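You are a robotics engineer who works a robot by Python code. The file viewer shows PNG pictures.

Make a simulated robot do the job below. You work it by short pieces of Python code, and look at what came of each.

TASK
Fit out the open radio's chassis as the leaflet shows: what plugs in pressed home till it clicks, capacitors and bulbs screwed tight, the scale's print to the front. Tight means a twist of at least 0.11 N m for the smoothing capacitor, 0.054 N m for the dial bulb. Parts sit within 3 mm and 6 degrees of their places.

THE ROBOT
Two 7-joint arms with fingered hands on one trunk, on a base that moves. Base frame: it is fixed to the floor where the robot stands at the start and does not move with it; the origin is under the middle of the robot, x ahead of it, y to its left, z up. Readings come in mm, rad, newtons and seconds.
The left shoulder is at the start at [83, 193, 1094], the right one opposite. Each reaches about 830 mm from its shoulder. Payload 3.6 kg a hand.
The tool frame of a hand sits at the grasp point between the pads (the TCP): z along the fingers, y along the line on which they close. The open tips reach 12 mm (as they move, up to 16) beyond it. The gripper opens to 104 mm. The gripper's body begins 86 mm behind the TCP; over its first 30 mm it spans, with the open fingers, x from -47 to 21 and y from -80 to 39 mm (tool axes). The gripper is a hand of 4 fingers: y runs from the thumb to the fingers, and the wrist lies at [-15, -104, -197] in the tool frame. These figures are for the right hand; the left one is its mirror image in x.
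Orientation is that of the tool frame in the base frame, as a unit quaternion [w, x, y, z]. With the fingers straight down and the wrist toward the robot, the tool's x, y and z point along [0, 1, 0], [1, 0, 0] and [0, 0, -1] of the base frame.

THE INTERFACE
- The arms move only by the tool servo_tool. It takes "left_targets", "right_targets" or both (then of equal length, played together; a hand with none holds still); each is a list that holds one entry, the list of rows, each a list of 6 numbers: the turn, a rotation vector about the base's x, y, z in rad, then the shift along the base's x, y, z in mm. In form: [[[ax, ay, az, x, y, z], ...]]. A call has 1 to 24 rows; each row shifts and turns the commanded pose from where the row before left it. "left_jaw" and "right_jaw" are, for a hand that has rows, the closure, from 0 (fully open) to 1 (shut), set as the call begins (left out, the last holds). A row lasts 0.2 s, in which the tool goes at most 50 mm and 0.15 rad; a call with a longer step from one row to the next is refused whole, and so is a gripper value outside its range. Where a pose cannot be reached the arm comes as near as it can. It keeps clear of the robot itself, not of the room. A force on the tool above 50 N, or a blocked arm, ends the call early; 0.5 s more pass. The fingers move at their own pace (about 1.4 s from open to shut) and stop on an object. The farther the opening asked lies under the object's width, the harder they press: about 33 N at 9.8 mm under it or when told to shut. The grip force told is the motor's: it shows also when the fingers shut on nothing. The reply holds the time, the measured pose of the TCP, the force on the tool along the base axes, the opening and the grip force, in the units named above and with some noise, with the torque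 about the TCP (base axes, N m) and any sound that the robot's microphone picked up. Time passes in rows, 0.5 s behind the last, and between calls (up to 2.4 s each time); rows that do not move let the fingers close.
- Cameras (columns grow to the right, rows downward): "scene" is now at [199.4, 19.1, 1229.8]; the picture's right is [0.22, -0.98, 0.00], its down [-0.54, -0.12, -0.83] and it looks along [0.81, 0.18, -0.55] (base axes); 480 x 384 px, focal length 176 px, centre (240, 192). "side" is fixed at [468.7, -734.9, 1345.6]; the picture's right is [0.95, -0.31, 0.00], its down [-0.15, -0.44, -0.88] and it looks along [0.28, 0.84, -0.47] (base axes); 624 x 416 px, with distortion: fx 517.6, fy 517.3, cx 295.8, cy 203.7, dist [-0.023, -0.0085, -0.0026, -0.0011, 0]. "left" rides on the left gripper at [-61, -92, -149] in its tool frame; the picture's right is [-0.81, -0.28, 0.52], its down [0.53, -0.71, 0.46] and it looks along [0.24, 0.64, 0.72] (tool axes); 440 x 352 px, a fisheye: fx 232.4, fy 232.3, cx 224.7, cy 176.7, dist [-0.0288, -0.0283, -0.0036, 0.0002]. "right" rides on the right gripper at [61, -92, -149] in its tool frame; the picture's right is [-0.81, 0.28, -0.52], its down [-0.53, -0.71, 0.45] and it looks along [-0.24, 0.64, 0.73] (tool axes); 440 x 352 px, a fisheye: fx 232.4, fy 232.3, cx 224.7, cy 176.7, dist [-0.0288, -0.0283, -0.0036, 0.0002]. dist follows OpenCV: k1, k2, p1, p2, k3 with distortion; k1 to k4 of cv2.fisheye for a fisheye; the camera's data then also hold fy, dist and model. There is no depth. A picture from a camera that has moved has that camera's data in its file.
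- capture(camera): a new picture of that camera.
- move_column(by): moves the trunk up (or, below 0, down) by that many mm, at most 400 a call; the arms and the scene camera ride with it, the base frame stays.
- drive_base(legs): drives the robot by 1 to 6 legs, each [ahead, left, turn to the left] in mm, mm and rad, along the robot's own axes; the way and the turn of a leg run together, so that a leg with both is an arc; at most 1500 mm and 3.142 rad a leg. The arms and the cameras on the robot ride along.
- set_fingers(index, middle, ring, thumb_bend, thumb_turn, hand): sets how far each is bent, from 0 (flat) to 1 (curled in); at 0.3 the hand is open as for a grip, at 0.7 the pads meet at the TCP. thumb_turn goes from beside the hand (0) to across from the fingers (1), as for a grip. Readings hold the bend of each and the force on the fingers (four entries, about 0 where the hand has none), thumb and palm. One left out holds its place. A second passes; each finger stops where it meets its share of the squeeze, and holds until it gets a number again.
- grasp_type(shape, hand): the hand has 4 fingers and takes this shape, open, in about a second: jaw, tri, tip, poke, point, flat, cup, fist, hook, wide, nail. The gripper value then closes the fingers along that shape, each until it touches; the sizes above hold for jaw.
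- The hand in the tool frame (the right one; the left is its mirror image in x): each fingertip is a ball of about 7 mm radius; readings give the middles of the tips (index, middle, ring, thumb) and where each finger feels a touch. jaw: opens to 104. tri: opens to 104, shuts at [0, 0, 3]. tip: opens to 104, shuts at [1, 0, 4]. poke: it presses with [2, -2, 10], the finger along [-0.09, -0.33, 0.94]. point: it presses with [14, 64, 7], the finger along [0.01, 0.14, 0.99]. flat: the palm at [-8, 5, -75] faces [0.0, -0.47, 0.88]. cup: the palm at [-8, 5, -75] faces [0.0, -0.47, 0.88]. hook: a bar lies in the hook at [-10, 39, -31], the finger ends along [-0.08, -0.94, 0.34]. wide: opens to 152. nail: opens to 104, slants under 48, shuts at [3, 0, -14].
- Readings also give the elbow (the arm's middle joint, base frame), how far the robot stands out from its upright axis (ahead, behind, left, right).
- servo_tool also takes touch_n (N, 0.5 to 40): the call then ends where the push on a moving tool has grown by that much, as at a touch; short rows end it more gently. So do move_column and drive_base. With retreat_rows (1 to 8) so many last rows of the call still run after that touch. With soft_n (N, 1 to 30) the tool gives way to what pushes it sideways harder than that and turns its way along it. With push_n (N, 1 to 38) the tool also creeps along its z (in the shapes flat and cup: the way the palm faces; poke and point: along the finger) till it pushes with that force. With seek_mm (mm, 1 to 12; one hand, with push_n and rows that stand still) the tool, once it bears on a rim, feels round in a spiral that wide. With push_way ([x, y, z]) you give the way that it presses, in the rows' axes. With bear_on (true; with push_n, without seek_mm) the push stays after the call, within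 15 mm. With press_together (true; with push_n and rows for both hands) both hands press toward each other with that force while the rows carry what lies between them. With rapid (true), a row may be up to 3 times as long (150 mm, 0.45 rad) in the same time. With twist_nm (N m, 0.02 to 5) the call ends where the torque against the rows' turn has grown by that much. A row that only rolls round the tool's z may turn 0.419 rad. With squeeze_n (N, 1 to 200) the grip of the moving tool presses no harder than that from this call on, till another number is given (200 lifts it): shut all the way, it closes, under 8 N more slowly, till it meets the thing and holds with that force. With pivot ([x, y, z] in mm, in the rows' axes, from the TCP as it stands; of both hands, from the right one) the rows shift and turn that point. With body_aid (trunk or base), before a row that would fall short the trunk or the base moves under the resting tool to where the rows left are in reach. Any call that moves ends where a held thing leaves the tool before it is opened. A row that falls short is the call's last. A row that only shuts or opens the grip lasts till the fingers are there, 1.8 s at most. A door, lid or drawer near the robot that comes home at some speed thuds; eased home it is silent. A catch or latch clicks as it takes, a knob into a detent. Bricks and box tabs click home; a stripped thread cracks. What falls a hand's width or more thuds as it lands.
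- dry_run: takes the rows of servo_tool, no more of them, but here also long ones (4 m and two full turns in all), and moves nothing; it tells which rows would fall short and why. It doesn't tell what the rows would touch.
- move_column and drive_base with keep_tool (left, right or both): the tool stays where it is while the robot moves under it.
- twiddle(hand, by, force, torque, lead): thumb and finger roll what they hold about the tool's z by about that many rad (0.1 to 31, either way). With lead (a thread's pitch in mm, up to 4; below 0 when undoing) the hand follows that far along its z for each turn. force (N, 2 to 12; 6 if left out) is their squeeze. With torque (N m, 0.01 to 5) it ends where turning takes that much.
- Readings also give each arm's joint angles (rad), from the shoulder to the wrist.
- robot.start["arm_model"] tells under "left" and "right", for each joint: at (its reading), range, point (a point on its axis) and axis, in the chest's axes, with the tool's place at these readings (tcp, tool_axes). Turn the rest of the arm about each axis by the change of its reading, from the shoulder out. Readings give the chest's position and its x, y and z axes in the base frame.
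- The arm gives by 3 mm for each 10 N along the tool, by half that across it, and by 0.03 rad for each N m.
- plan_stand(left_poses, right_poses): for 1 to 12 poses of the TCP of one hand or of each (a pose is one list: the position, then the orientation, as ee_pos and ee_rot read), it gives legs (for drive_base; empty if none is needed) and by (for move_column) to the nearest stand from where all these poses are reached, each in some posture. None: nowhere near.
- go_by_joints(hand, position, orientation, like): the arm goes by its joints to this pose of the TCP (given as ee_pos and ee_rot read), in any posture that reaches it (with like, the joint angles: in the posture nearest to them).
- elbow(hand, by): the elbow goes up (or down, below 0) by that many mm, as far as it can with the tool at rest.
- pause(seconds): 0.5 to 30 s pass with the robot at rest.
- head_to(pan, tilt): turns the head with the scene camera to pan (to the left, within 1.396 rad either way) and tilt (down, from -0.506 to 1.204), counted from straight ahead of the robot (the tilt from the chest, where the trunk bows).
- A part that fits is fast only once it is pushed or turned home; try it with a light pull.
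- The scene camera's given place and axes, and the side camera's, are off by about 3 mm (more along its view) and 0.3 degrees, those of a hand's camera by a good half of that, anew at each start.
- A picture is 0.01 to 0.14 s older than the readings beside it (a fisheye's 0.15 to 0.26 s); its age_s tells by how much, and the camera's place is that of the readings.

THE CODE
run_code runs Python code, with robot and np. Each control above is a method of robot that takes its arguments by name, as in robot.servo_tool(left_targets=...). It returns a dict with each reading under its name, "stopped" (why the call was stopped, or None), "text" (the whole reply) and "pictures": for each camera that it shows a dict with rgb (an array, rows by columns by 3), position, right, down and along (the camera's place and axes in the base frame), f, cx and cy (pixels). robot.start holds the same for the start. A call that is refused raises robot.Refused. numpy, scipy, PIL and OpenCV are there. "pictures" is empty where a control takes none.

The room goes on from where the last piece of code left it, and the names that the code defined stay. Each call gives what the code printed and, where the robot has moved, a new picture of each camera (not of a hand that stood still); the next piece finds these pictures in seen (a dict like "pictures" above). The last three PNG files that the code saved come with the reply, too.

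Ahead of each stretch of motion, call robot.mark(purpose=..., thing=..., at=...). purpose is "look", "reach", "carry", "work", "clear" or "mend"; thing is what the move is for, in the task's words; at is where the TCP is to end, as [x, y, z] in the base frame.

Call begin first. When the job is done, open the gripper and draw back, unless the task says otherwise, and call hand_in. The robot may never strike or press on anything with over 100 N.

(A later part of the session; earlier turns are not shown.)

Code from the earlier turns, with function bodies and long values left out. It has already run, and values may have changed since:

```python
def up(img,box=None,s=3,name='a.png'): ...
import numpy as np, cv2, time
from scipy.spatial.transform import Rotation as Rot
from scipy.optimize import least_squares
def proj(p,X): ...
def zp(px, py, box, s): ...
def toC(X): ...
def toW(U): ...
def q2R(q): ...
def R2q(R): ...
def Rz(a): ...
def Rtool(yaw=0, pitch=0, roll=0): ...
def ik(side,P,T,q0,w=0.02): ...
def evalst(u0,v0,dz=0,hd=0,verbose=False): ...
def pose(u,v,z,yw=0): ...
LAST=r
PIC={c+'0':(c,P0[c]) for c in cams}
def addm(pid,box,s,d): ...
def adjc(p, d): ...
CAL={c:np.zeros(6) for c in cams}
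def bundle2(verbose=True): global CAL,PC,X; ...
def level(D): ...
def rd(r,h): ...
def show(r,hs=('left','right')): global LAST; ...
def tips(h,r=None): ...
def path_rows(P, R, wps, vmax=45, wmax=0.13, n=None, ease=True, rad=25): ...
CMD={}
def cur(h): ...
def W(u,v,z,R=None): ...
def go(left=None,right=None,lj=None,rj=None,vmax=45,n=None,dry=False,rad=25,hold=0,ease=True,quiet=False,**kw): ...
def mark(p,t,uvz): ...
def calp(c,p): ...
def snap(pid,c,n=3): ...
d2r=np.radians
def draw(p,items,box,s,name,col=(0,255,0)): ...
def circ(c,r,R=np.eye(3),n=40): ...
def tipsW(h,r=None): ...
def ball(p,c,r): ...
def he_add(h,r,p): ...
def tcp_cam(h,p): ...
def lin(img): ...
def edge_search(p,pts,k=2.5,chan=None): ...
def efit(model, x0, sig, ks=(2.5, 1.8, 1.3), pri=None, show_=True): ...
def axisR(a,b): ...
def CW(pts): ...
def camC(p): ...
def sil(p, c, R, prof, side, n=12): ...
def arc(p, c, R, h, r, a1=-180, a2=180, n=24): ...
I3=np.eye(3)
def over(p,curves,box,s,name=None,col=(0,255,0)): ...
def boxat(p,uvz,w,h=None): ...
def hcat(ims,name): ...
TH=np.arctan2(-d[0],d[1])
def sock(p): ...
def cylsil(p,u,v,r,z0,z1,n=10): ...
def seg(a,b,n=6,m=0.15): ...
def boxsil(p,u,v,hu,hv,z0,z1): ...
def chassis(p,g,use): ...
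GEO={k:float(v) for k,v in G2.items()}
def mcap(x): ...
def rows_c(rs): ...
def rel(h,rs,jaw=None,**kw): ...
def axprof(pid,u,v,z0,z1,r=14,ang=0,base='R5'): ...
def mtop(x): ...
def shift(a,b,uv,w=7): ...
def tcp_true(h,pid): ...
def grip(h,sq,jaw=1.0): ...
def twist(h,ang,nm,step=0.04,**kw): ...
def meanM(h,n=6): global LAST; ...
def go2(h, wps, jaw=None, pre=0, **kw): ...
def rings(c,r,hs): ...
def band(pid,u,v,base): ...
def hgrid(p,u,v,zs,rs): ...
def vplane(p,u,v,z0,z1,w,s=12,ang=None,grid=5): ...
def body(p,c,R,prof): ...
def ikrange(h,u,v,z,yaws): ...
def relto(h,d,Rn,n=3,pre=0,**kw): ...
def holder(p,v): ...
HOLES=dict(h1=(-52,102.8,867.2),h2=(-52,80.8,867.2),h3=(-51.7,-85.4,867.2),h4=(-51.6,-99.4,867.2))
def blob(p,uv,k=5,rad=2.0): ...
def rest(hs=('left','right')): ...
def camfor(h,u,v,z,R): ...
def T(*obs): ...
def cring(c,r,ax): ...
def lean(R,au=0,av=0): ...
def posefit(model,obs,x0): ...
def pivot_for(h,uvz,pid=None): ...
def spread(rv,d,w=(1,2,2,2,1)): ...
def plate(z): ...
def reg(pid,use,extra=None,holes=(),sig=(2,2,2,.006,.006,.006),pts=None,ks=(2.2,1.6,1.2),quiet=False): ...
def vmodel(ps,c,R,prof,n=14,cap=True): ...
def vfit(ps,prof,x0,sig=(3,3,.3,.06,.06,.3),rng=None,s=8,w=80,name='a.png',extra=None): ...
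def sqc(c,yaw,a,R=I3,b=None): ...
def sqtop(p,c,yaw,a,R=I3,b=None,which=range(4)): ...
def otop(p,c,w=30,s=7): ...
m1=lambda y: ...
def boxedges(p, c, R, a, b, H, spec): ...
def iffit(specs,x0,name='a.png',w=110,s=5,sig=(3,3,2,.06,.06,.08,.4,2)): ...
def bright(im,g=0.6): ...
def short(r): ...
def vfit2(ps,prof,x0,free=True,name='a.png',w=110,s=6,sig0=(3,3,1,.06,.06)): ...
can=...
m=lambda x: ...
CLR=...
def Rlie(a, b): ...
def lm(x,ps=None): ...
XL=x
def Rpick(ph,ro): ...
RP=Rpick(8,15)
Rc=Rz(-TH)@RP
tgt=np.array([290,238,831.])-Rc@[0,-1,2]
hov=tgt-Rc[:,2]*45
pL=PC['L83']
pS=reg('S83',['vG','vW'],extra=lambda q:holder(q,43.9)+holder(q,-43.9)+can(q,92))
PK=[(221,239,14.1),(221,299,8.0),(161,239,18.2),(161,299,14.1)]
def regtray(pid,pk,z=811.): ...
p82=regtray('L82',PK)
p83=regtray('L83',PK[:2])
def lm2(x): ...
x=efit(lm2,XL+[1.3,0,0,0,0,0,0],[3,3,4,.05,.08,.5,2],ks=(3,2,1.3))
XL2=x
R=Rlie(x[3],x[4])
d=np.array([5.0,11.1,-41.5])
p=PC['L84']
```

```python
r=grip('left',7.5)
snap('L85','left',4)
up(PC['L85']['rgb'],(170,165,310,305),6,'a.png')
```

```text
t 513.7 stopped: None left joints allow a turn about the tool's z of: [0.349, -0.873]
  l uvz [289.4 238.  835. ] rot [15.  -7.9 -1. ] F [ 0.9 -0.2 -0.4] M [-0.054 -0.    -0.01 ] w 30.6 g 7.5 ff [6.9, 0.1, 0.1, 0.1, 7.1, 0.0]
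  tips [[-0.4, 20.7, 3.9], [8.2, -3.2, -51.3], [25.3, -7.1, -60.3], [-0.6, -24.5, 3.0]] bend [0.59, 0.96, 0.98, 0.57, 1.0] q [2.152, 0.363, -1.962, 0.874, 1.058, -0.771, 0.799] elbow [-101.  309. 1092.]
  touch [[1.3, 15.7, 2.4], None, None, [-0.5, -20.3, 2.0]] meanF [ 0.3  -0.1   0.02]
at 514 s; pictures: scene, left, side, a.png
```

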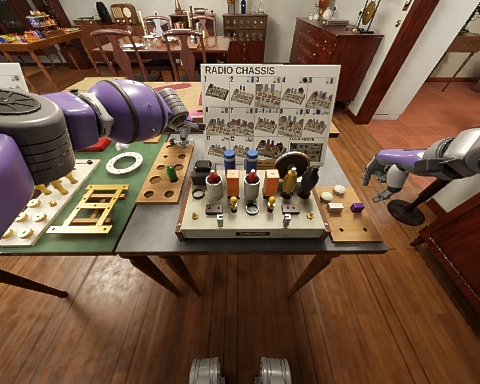

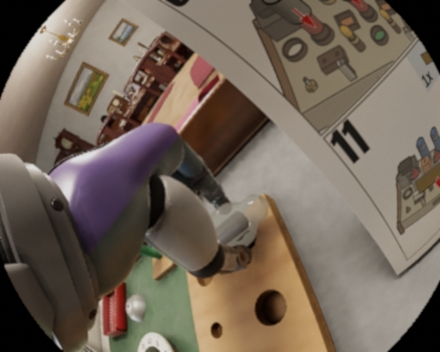

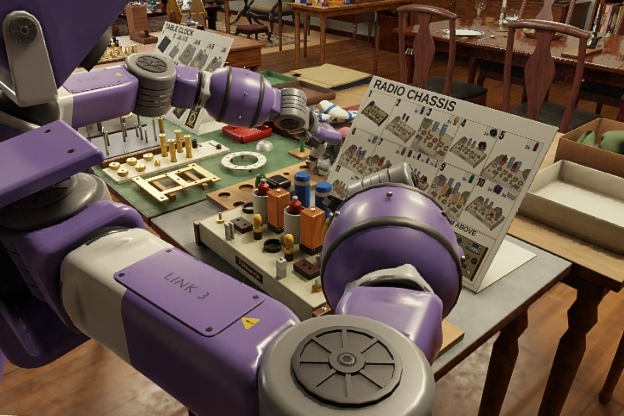

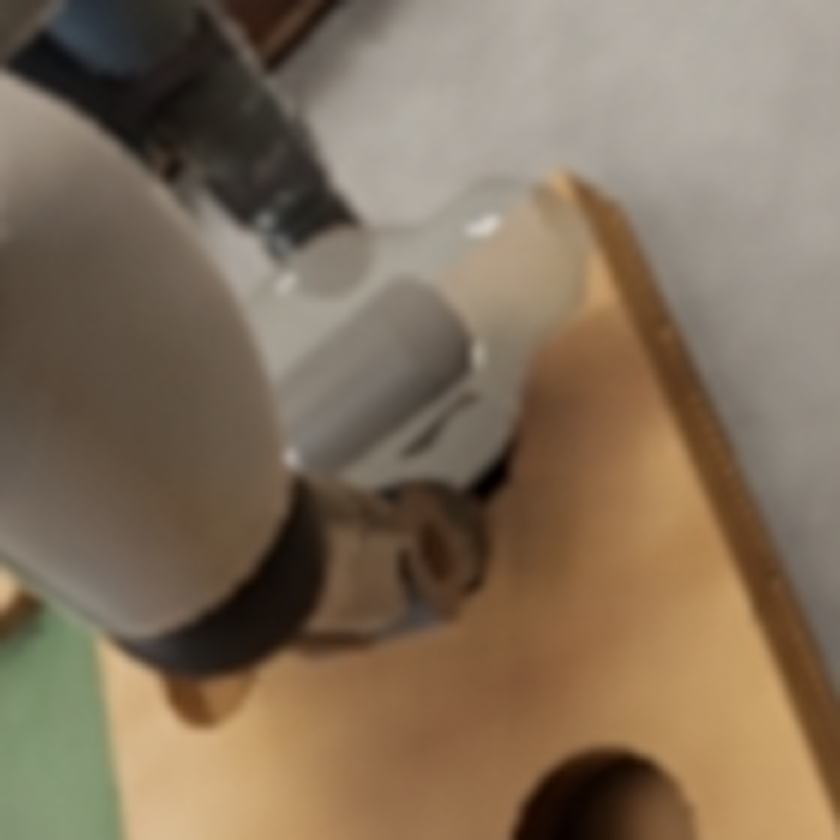

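```python
snap('L85','left',8); snap('S85','side',8)
p=PC['L85']; pS=reg('S85',['vG','vW'],extra=lambda q:holder(q,43.9)+holder(q,-43.9)+can(q,92))
def lm3(x):
    R=Rlie(x[3],x[4]); out=[]
    for s in (1,-1):
        out.append((p,sil(p,x[:3],R,[(42,7.3),(62,7.3)],s,8)))
        out.append((p,sil(p,x[:3],R,[(54,18.8),(61,18.4),(68,15.3),(74,11.4),(80,10.4),(84,9.8)],s,16)))
    out.append((p,arc(p,x[:3],R,64,7.3,120,240,6)))
    return out
x=efit(lm3,[288,289.5,833,-.036,-.03],[3,3,3,.03,.03],ks=(3,2,1.3))
R=Rlie(x[3],x[4]); Pt,et=tcp_true('left','L85'); Rt=Rz(-TH)@rd(LAST,'left')[1]
print('h=53 in tool frame',Rt.T@(x[:3]+R[:,2]*53-Pt),'axis in tool',Rt.T@R[:,2])
tp=[CW(circ(Pt+Rt@np.array(t),7,Rt@Rot.from_rotvec([np.pi/4,0,0]).as_matrix())) for t in (LAST['left_fingertips'][0],LAST['left_fingertips'][3])]
hcat([over(p,lm3(x)+[(p,t) for t in tp],(170,165,310,305),6),over(pS,lm(x,[pS])+[(pS,t) for t in tp],boxat(pS,(287,250,835),60),12)],'a.png')
```

```text
reg S85 [-0.   -0.02  0.13 -0.04 -0.02  0.09] holes []
fit [286.94 289.52 832.82  -0.03  -0.02] sd [1.38 0.73 1.54 0.02 0.03] medres 0.28515984586623977
h=53 in tool frame [-1.808 -2.605  1.378] axis in tool [-0.97  -0.003 -0.243]
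at 514 s; pictures: a.png
```

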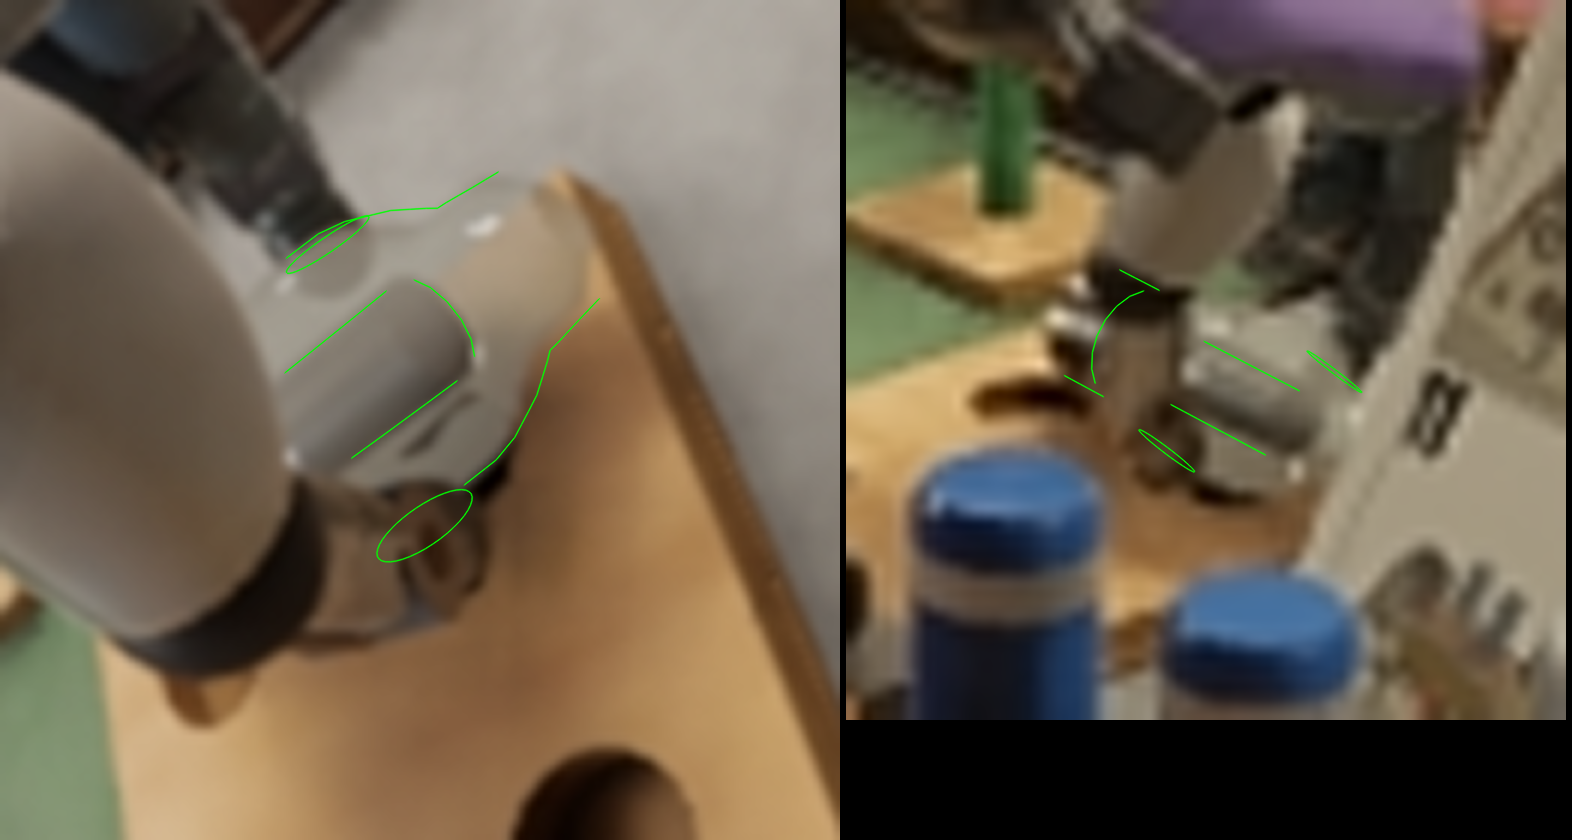

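```python
r=rel('left',[(0,0,0)]*3+[(0,0,1.5)]*2+[(0,0,0)]*4,squeeze_n=14); tips('left'); print(r['left_touch'])
snap('L86','left',4)
hcat([cv2.resize(PC[k]['rgb'][175:295,185:295],None,fx=7,fy=7,interpolation=cv2.INTER_CUBIC) for k in ['L85','L86']],'a.png')
```

```text
t 515.7 stopped: None left joints allow a turn about the tool's z of: [0.349, -0.873]
  l uvz [290.2 238.  836.4] rot [15.  -7.9 -1. ] F [-0.1 -0.4 -0.5] M [ 0.011 -0.026  0.03 ] w 29.2 g 13.9 ff [13.4, 0.0, 0.0, 0.0, 13.7, 0.0]
   meanF [-0.15 -0.08 -0.14]
  tips [[-0.4, 20.7, 3.9], [8.5, -2.6, -57.9], [25.2, -4.4, -66.6], [-0.1, -23.5, 3.8]] bend [0.59, 1.0, 1.0, 0.57, 1.0] q [2.155, 0.365, -1.958, 0.878, 1.059, -0.777, 0.796] elbow [-100.  306. 1089.]
[[0.8, 17.2, 2.7], None, None, [-0.2, -18.4, 2.2]]
at 516 s; pictures: scene, side, a.png
```

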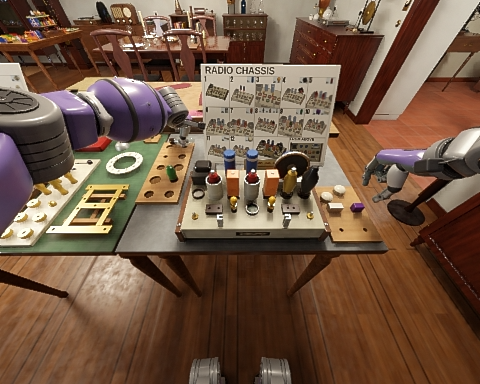

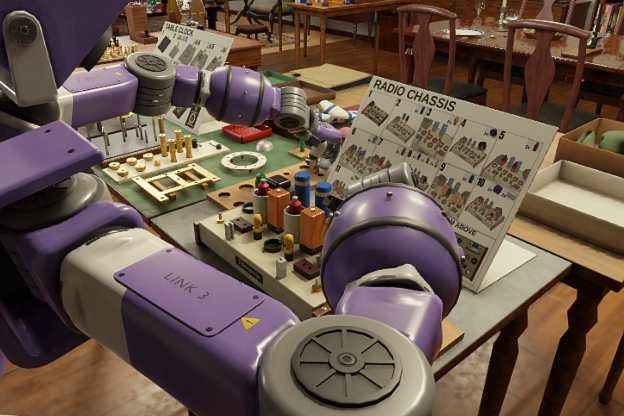

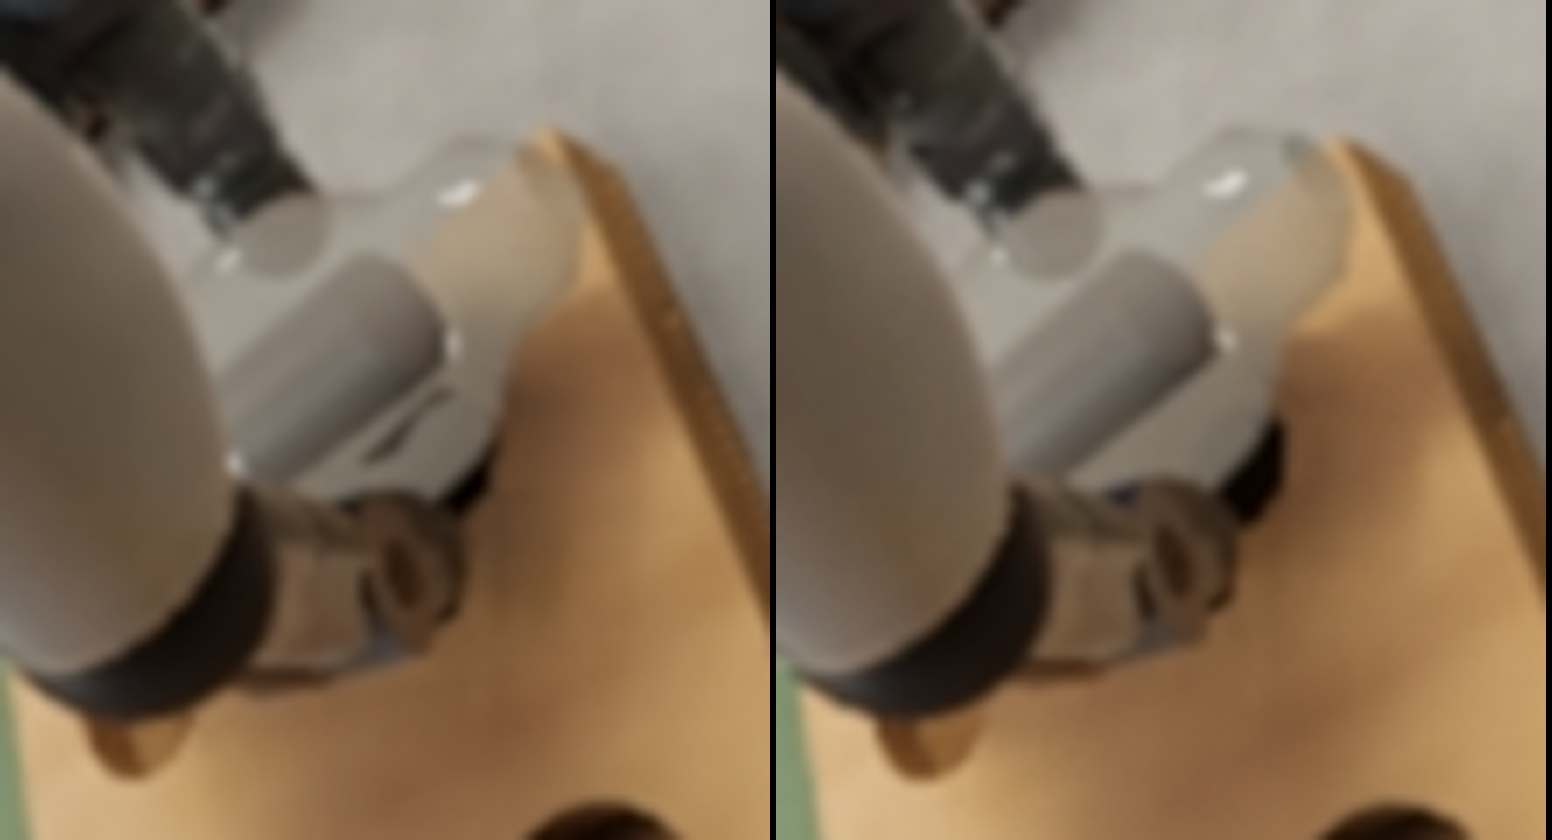

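```python
mark('carry','clear valve',(1.5,139,940))
P=toC(rd(LAST,'left')[0]); CMD.pop('left',None)
RF=Rtool(d2r(20),0,d2r(-76))
wp=[W(P[0]-6,P[1]+8,875),W(190,265,915,Rtool(d2r(5),d2r(4),d2r(-28))),W(55,250,945,Rtool(d2r(17),0,d2r(-70))),W(1.5,185,946,RF),W(1.5,139,940)]
r=go2('left',wp,rad=18,vmax=32,wmax=0.11,dry=True)
if not short(r):
    r=go2('left',wp,rad=18,vmax=32,wmax=0.11,hold=1); tips('left'); print(r.get('left_touch'))
    for pid,c in [('L87','left'),('S87','side'),('C87','scene')]: snap(pid,c,6)
```

```text
21 rows; ['every row is in reach', 'left fingertips at the last pose, as now bent (base frame): [[682.0, 157.0, 940.0], [623.0, 188.0, 947.0], [613.0, 195.0, 933.0], [648.0, 128.0, 940.0]]']
t 521.2 stopped: None left joints allow a turn about the tool's z of: [6.283, -2.967]
  l uvz [ -1.4 138.8 940.3] rot [-75.3 -13.7  17.6] F [ 0.3 -0.6  0. ] M [0.   0.   0.03] w 28.4 g 14.3 ff [13.5, 0.0, 0.1, 0.0, 13.6, 0.0]
  tips [[-1.2, 20.9, 3.7], [8.5, -2.6, -57.9], [25.2, -4.4, -66.6], [-1.2, -23.5, 3.1]] bend [0.59, 1.0, 1.0, 0.58, 1.0] q [0.653, 1.089, -0.405, 2.389, 0.222, -0.485, 2.231] elbow [-364.  493.  947.]
[[-1.0, 16.8, 2.9], None, None, [-0.1, -20.0, 2.2]]
at 521 s; pictures: scene, left, side
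```

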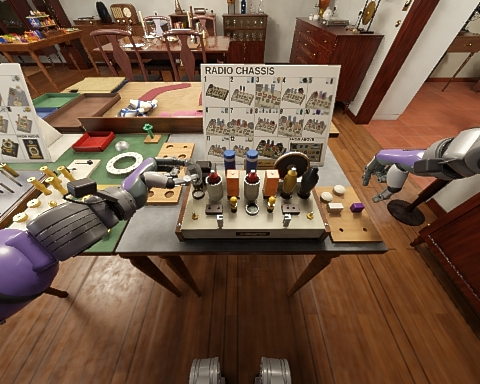

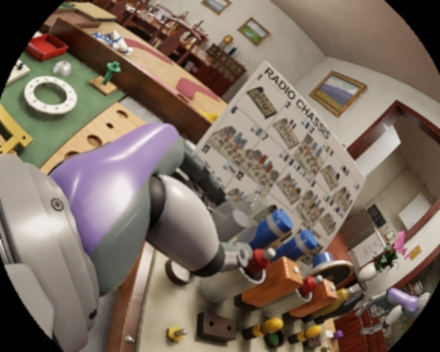

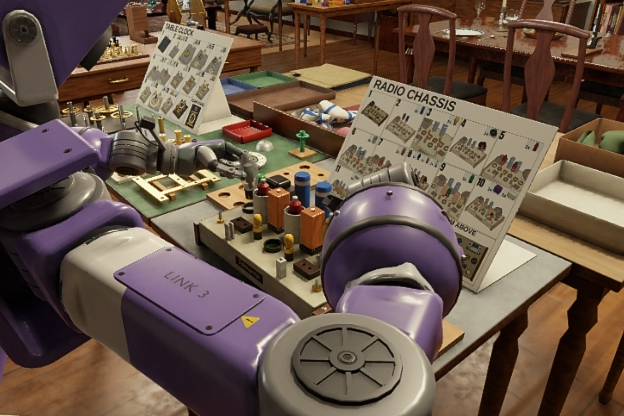

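```python
pL=reg('L87',['vG'],holes=['h1','h2'],extra=lambda q:holder(q,43.9)+[(q,sil(q,np.array([0,92,860.]),I3,[(0,19.3),(25,19.3)],s,12)) for s in (1,)]+[(q,arc(q,np.array([0,138,864.]),I3,0,16,-100,20,10))]); pS=reg('S87',['vG'],extra=lambda q:holder(q,43.9)+holder(q,-43.9)+can(q,92))
snap('R87','right',4)
print(tcp_true('left','L87'),[camC(q).round() for q in (pL,pS,PC['C87'])])
hcat([bright(vplane(p,0,138,840,990,30,s=6.5),.8) for p in [pL,pS,PC['C87']]],'b.png')
```

```text
code55:12: RuntimeWarning: invalid value encountered in scalar divide
  return np.array([x+(w*xx).sum()/w.sum(),y+(w*yy).sum()/w.sum()])
reg L87 [ 3.41  1.21  0.9   0.22 -0.02 -0.47] holes [0.8]
reg S87 [-0.09 -0.39  0.44 -0.01 -0.04 -0.01] holes []
(array([ -0.839, 133.724, 941.936]), array([-75.014, -13.477,  17.167])) [array([-128.,  224., 1038.]), array([-505., -607., 1346.]), array([-301.,   31., 1211.])]
at 521 s; pictures: b.png
```

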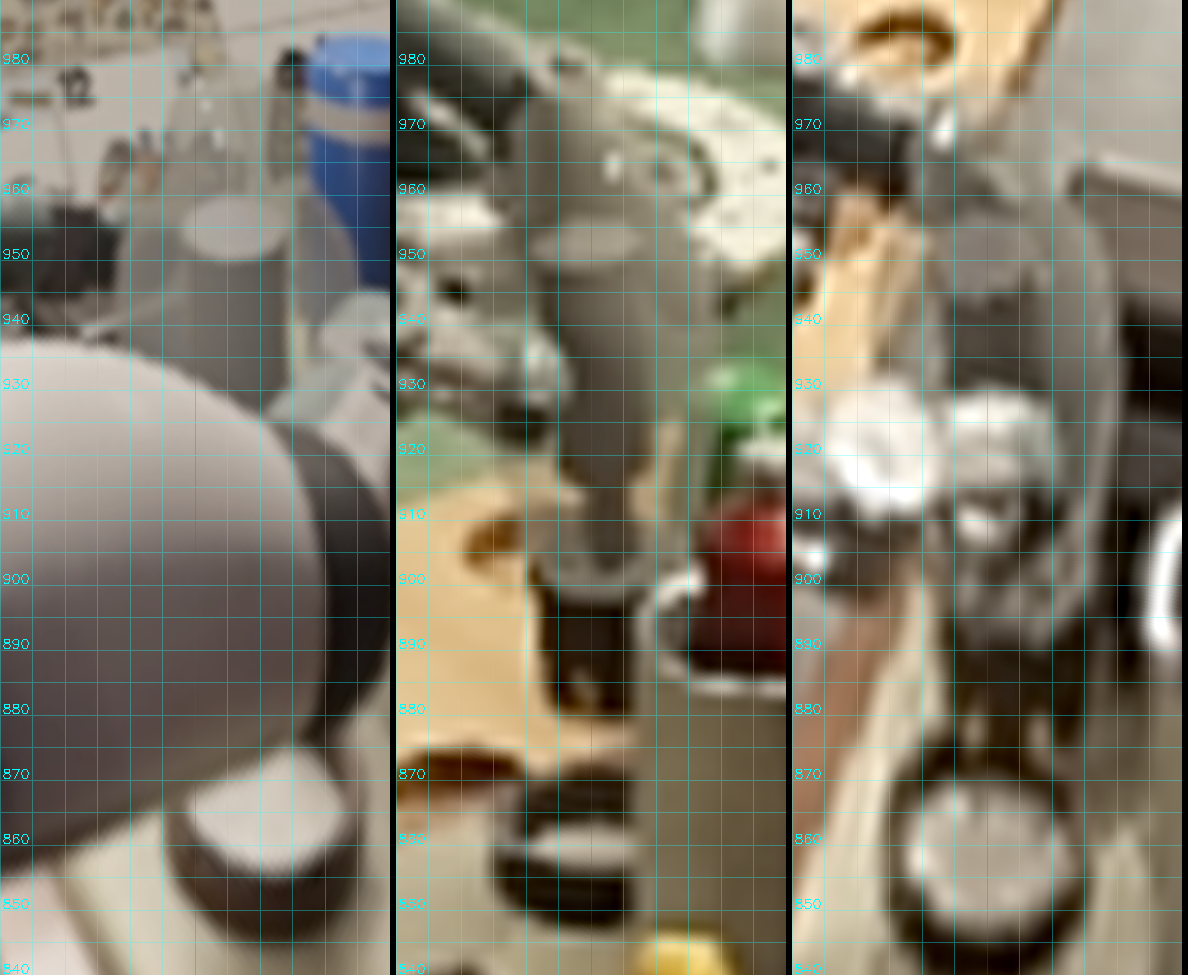

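```python
snap('L87','left',6); p0=PC['L87']
print(tcp_true('left','L87'), toC(rd(LAST,'left')[0]))
cur_=lambda q:chassis(q,GEO,['vW','vG'])+holder(q,43.9)+holder(q,-43.9)+can(q,92)+[(q,CW(circ(np.array(HOLES[h]),2.3))) for h in HOLES]
hcat([over(p0,cur_(p0),(140,200,340,352),7)],'a.png')
```

```text
(array([ -0.367, 137.433, 941.345]), array([-75.357, -13.64 ,  17.543])) [ -1.355 138.788 940.3  ]
at 521 s; pictures: a.png
```

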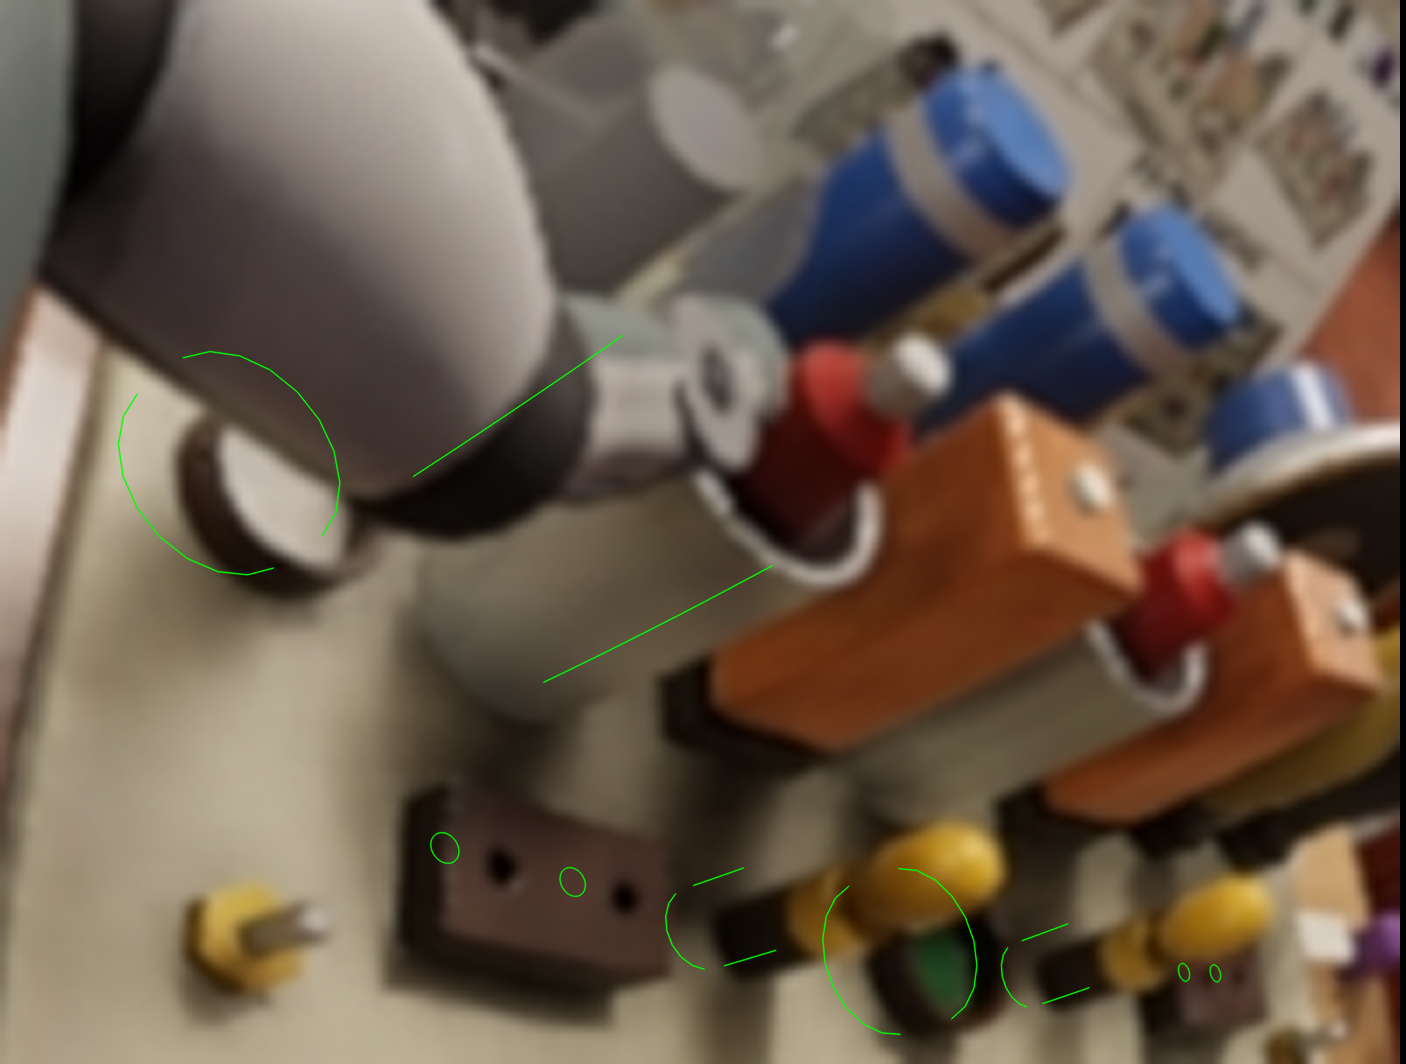

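```python
print(CAL)
raw=PIC['L87'][1]
for q in (raw,p0): print(proj(q,toW(HOLES['h1'])),proj(q,toW(HOLES['h2'])))
print(zp(500,866,(140,200,340,352),7),zp(625,898,(140,200,340,352),7))
Pt,Rt=rd(LAST,'left'); print(Rt.T@(raw['position']-Pt),[ (Rt.T@raw[k]).round(3) for k in('right','down','along')])
```

```text
{'side': array([ 0.982, -0.242,  0.696,  0.003, -0.   ,  0.001]), 'scene': array([-0.761,  1.944, -2.246,  0.002, -0.   ,  0.003]), 'left': array([ 1.085, -2.145,  4.023,  0.001,  0.002, -0.002]), 'right': array([ 0.639,  0.511, -1.513,  0.001, -0.   ,  0.001])}
[[203.796 316.786]] [[221.785 321.819]]
[[203.063 320.642]] [[221.322 325.496]]
[211.    323.286] [228.857 327.857]
[ -61.75   -91.385 -149.098] [array([-0.81 , -0.277,  0.517]), array([ 0.533, -0.713,  0.455]), array([0.242, 0.645, 0.725])]
at 521 s; pictures: none, as the robot has not moved
```

```python
bx=(140,200,340,352)
PT=[(HOLES['h1'],zp(500,866,bx,7)),(HOLES['h2'],zp(625,898,bx,7)),((0,92,938.3),zp(921,366,bx,7)),((0,0,938.3),zp(1261,548,bx,7)),((0,46,934),zp(1094,489,bx,7)),((0,-46,934),zp(1353,615,bx,7)),((-70,135.6,873.8),zp(315,922,bx,7)),((64.4,56.4,938),zp(1022,128,bx,7)),((64.4,-2.1,938),zp(1202,262,bx,7))]
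def regpts(pid,PT,extra=None,sig=(4,4,4,.02,.02,.02),w=0.5):
    p=adjc(PIC[pid][1],CAL[PIC[pid][0]]); edge_search(p,CW([[0,0,860],[1,1,860]])); sig=np.array(sig)
    hp=lambda x:np.concatenate([(proj(adjc(p,x),toW(a))[0]-b)/w for a,b in PT])
    x=least_squares(lambda y:np.r_[hp(y*sig),y],np.zeros(6),loss='soft_l1').x*sig
    if extra: x=efit(lambda x:extra(adjc(p,x)),x,sig,show_=False,pri=hp,ks=(1.8,1.3))
    PC[pid]=adjc(p,x); print('reg',pid,(x*[1,1,1,57,57,57]).round(2),'res',np.linalg.norm(hp(x).reshape(-1,2)*w,axis=1).round(1)); return PC[pid]
ex=lambda q:holder(q,43.9)+[(q,sil(q,np.array([0,92,860.]),I3,[(0,19.3),(40,19.3)],1,12)),(q,arc(q,np.array([0,138,856.]),I3,0,16,-70,70,10))]
pL=regpts('L87',PT,ex); print(tcp_true('left','L87'))
hcat([over(pL,cur_(pL),bx,5)],'a.png')
hcat([bright(vplane(p,0,138,840,990,30,s=6.5),.8) for p in [pL,pS,PC['C87']]],'b.png')
```

```text
reg L87 [-6.52 -8.27  1.71  1.04  0.36  0.18] res [1.  0.6 1.5 1.1 0.8 0.7 1.5 3.5 2.8]
(array([  3.362, 145.44 , 939.088]), array([-75.134, -12.507,  17.889]))
at 521 s; pictures: a.png, b.png
```

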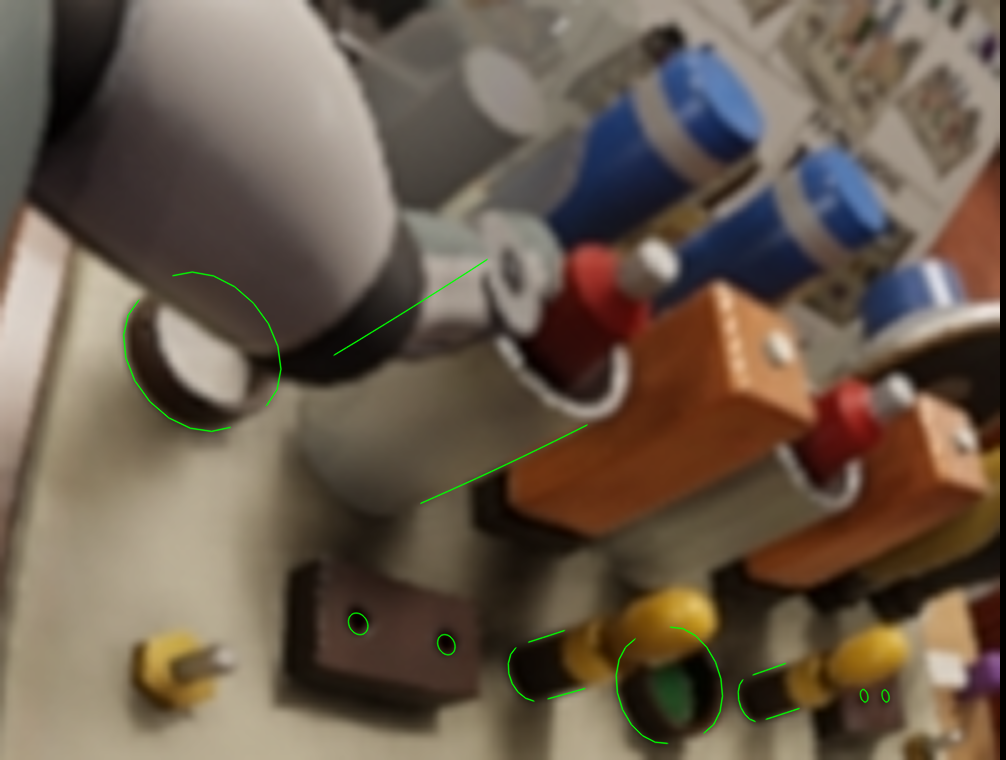

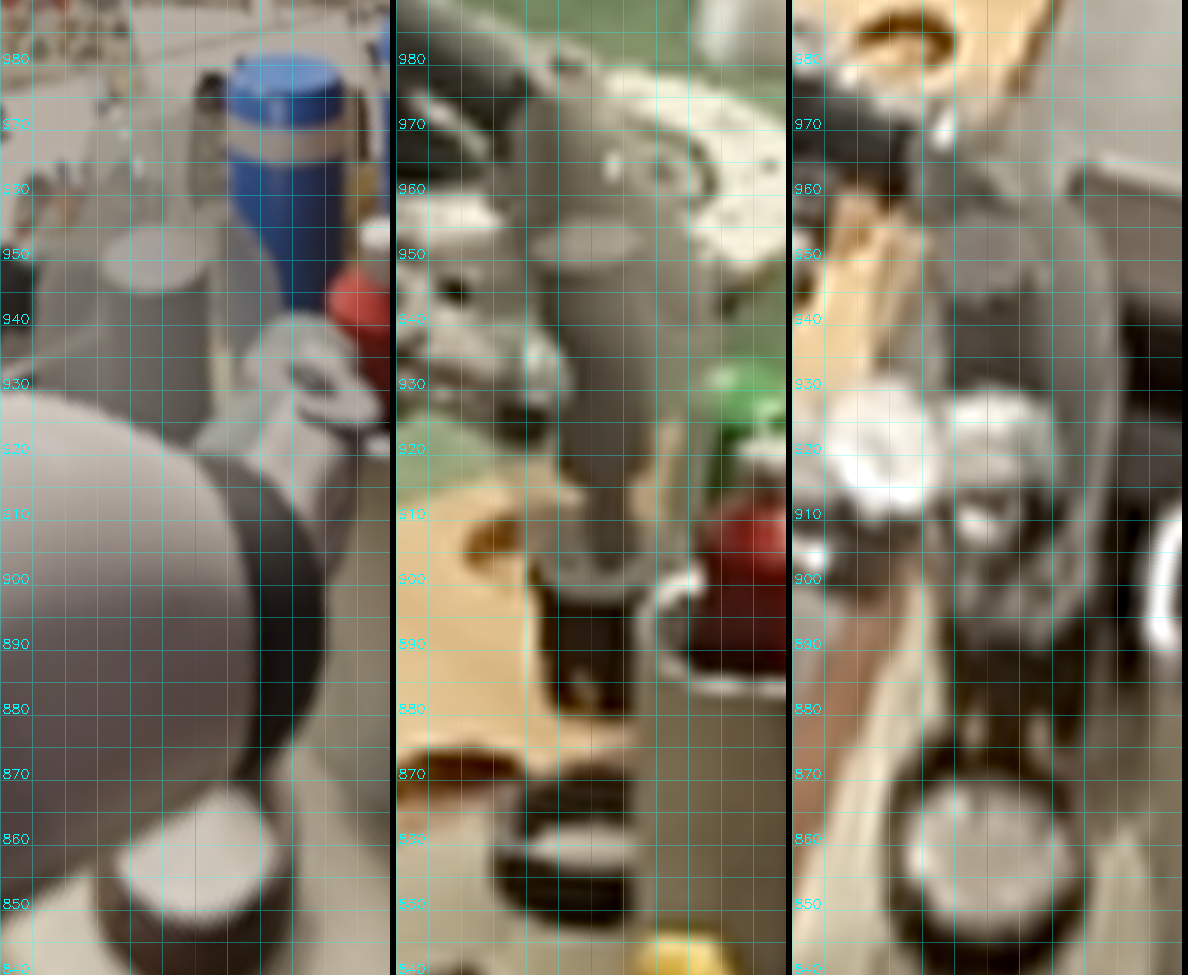

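```python
capsil=lambda q,v,z0=875,z1=930,sides=(1,-1):[(q,sil(q,np.array([64.4,v,0.]),I3,[(z0,14.3),(z1,14.3)],s,10)) for s in sides]
def ex(q):
    o=holder(q,43.9)+holder(q,-43.9)+[(q,sil(q,np.array([0,92,860.]),I3,[(0,19.3),(40,19.3)],1,12)),(q,arc(q,np.array([0,138,856.]),I3,0,16,-70,70,10))]
    o+=capsil(q,56.4,915,932)+capsil(q,-2.1,912,932)
    o+=boxedges(q,(0,46,866),I3,14.3,14.3,62,[('v',2,.1,.9),('v',1,.1,.9),('b',1,.1,.9),('t',1,.1,.9)])+boxedges(q,(0,-46,866),I3,14.3,14.3,62,[('v',2,.1,.9),('b',1,.1,.9)])
    return o
pL=regpts('L87',PT[:7],ex,sig=(8,8,8,.03,.03,.03),w=0.8); print(tcp_true('left','L87'))
pts_=[(pL,CW(circ(np.array(a,float),1.5))) for a,b in PT]
hcat([over(pL,ex(pL)+pts_,bx,7)],'a.png')
hcat([bright(vplane(p,0,138,840,990,30,s=6.5),.8) for p in [pL]]+[vplane(pL,0,92,840,990,25,s=6.5),vplane(pL,0,46,840,990,25,s=6.5),vplane(pL,64.4,56.4,840,990,25,s=6.5)],'b.png')
```

```text
reg L87 [-7.1  -6.13  1.4   0.62  0.18  0.09] res [0.9 0.5 1.  1.1 0.8 0.9 1.2]
(array([  2.886, 145.04 , 938.537]), array([-75.238, -12.968,  17.703]))
at 521 s; pictures: a.png, b.png
```

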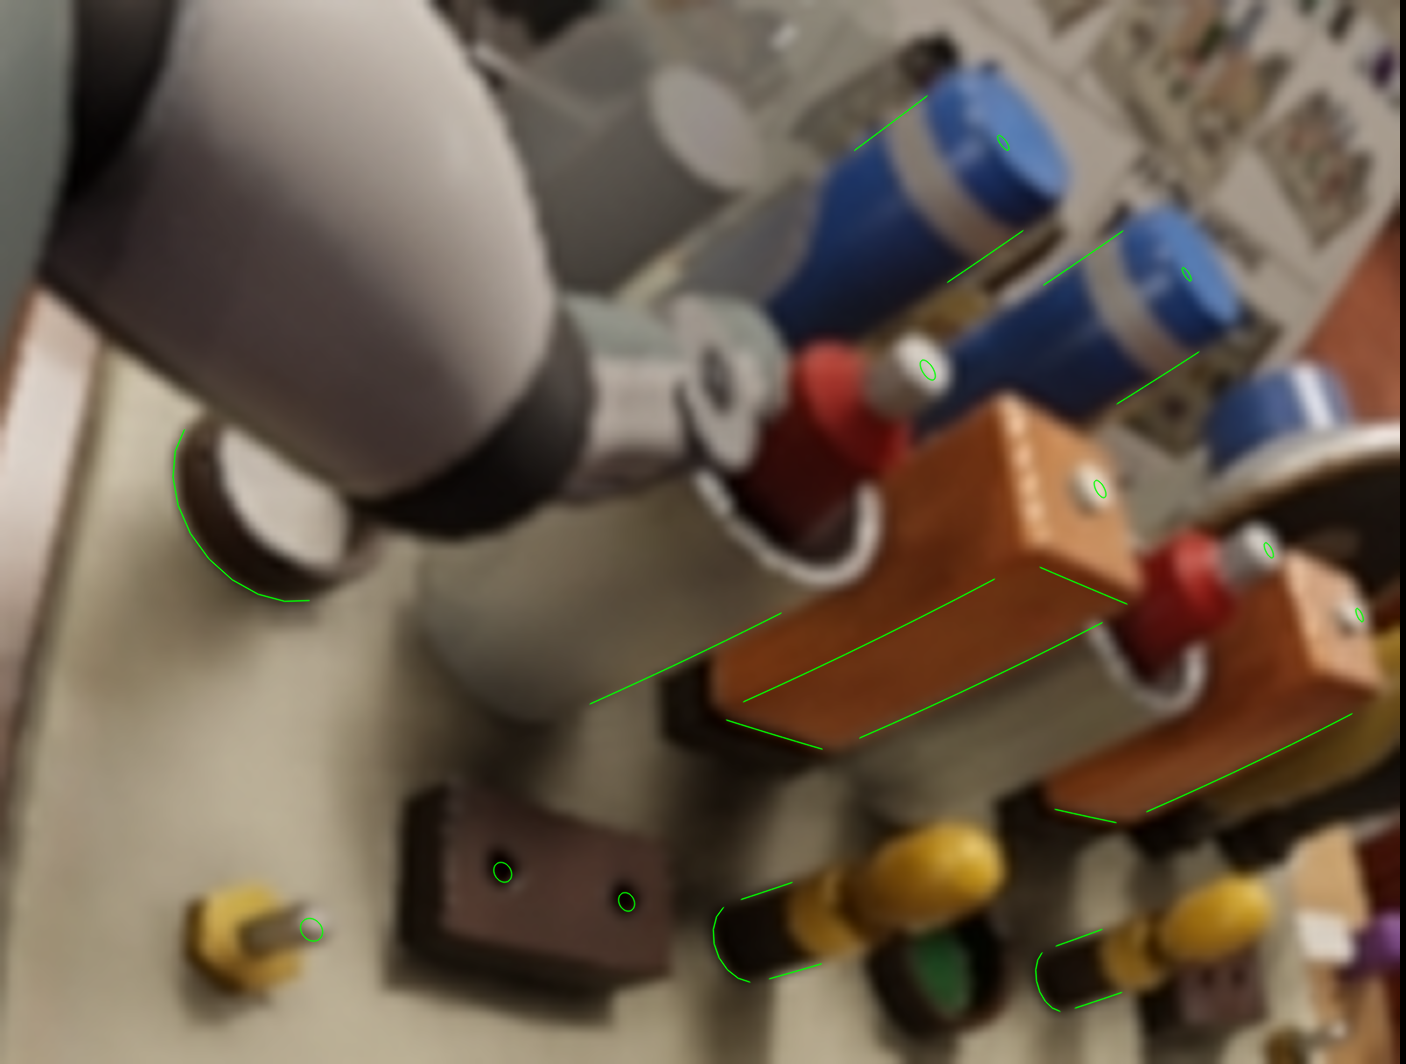

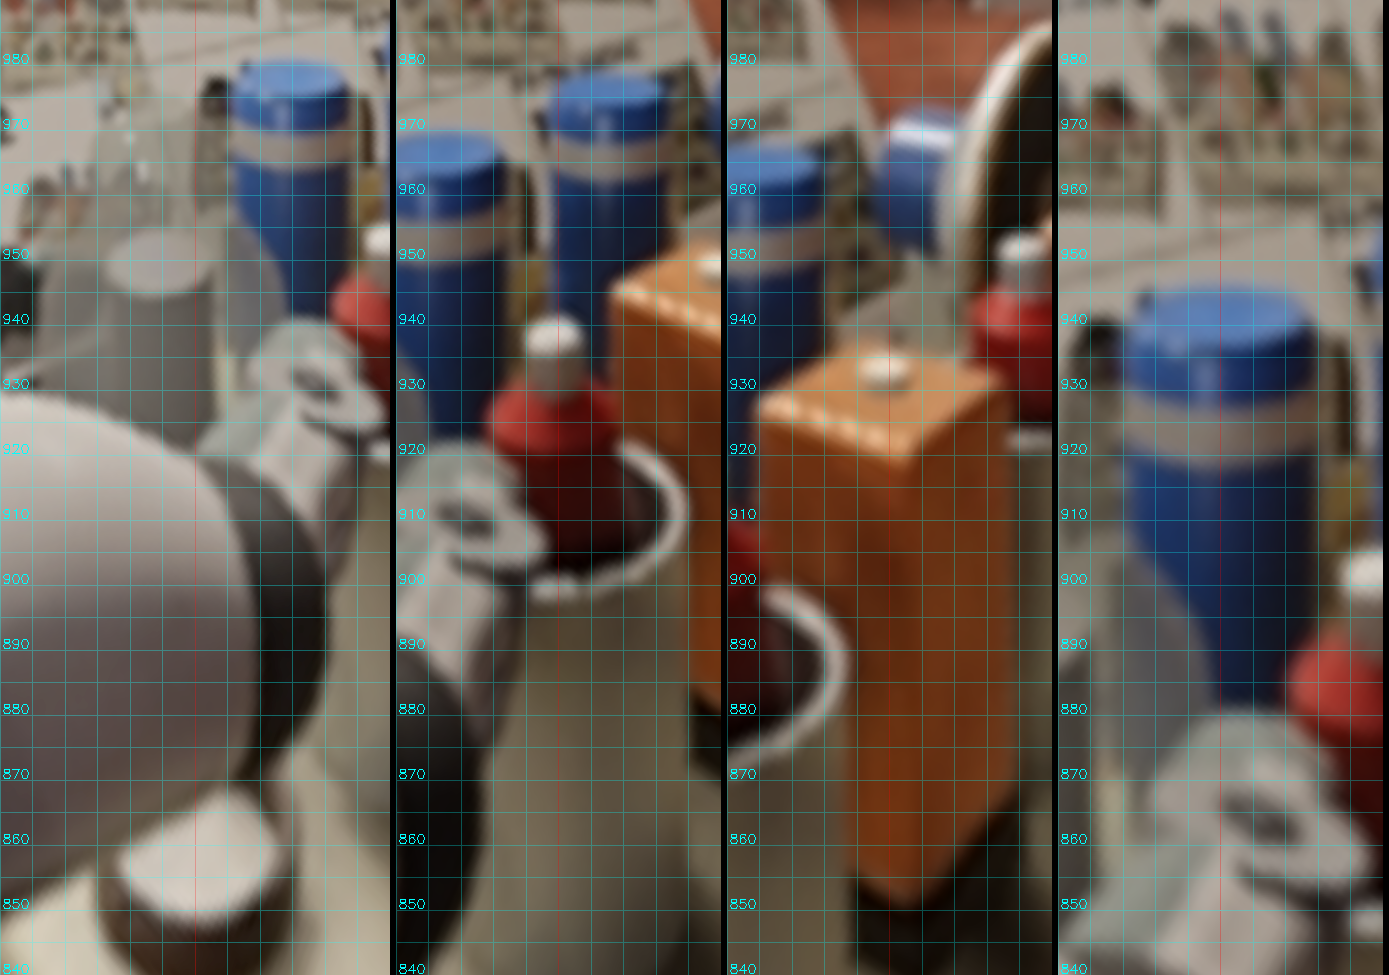

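```python
for pid,c in [('S88','side'),('C88','scene'),('R88','right')]: snap(pid,c,10)
pS=reg('S88',['vG'],extra=lambda q:holder(q,43.9)+holder(q,-43.9)+can(q,92)+capsil(q,56.4))
pC=reg('C88',['vG','vW'],extra=lambda q:holder(q,43.9)+holder(q,-43.9)+capsil(q,56.4,915,935)+capsil(q,-2.1,915,935))
hcat([bright(vplane(p,0,138,840,990,30,s=6.5),.8) for p in [pL,pS,pC]]+[vplane(pC,0,92,840,990,25,s=6.5)],'b.png')
hcat([cv2.resize(p['rgb'][b[1]:b[3],b[0]:b[2]],None,fx=s,fy=s,interpolation=cv2.INTER_CUBIC) for p,w,s in [(pS,70,11),(pC,50,15)] for b in [boxat(p,(0,138,915),w)]],'a.png')
```

```text
reg S88 [ 0.14 -0.3   2.6  -0.01 -0.    0.09] holes []
reg C88 [-0.16  0.01  0.79 -0.03 -0.    0.  ] holes []
at 521 s; pictures: b.png, a.png
```

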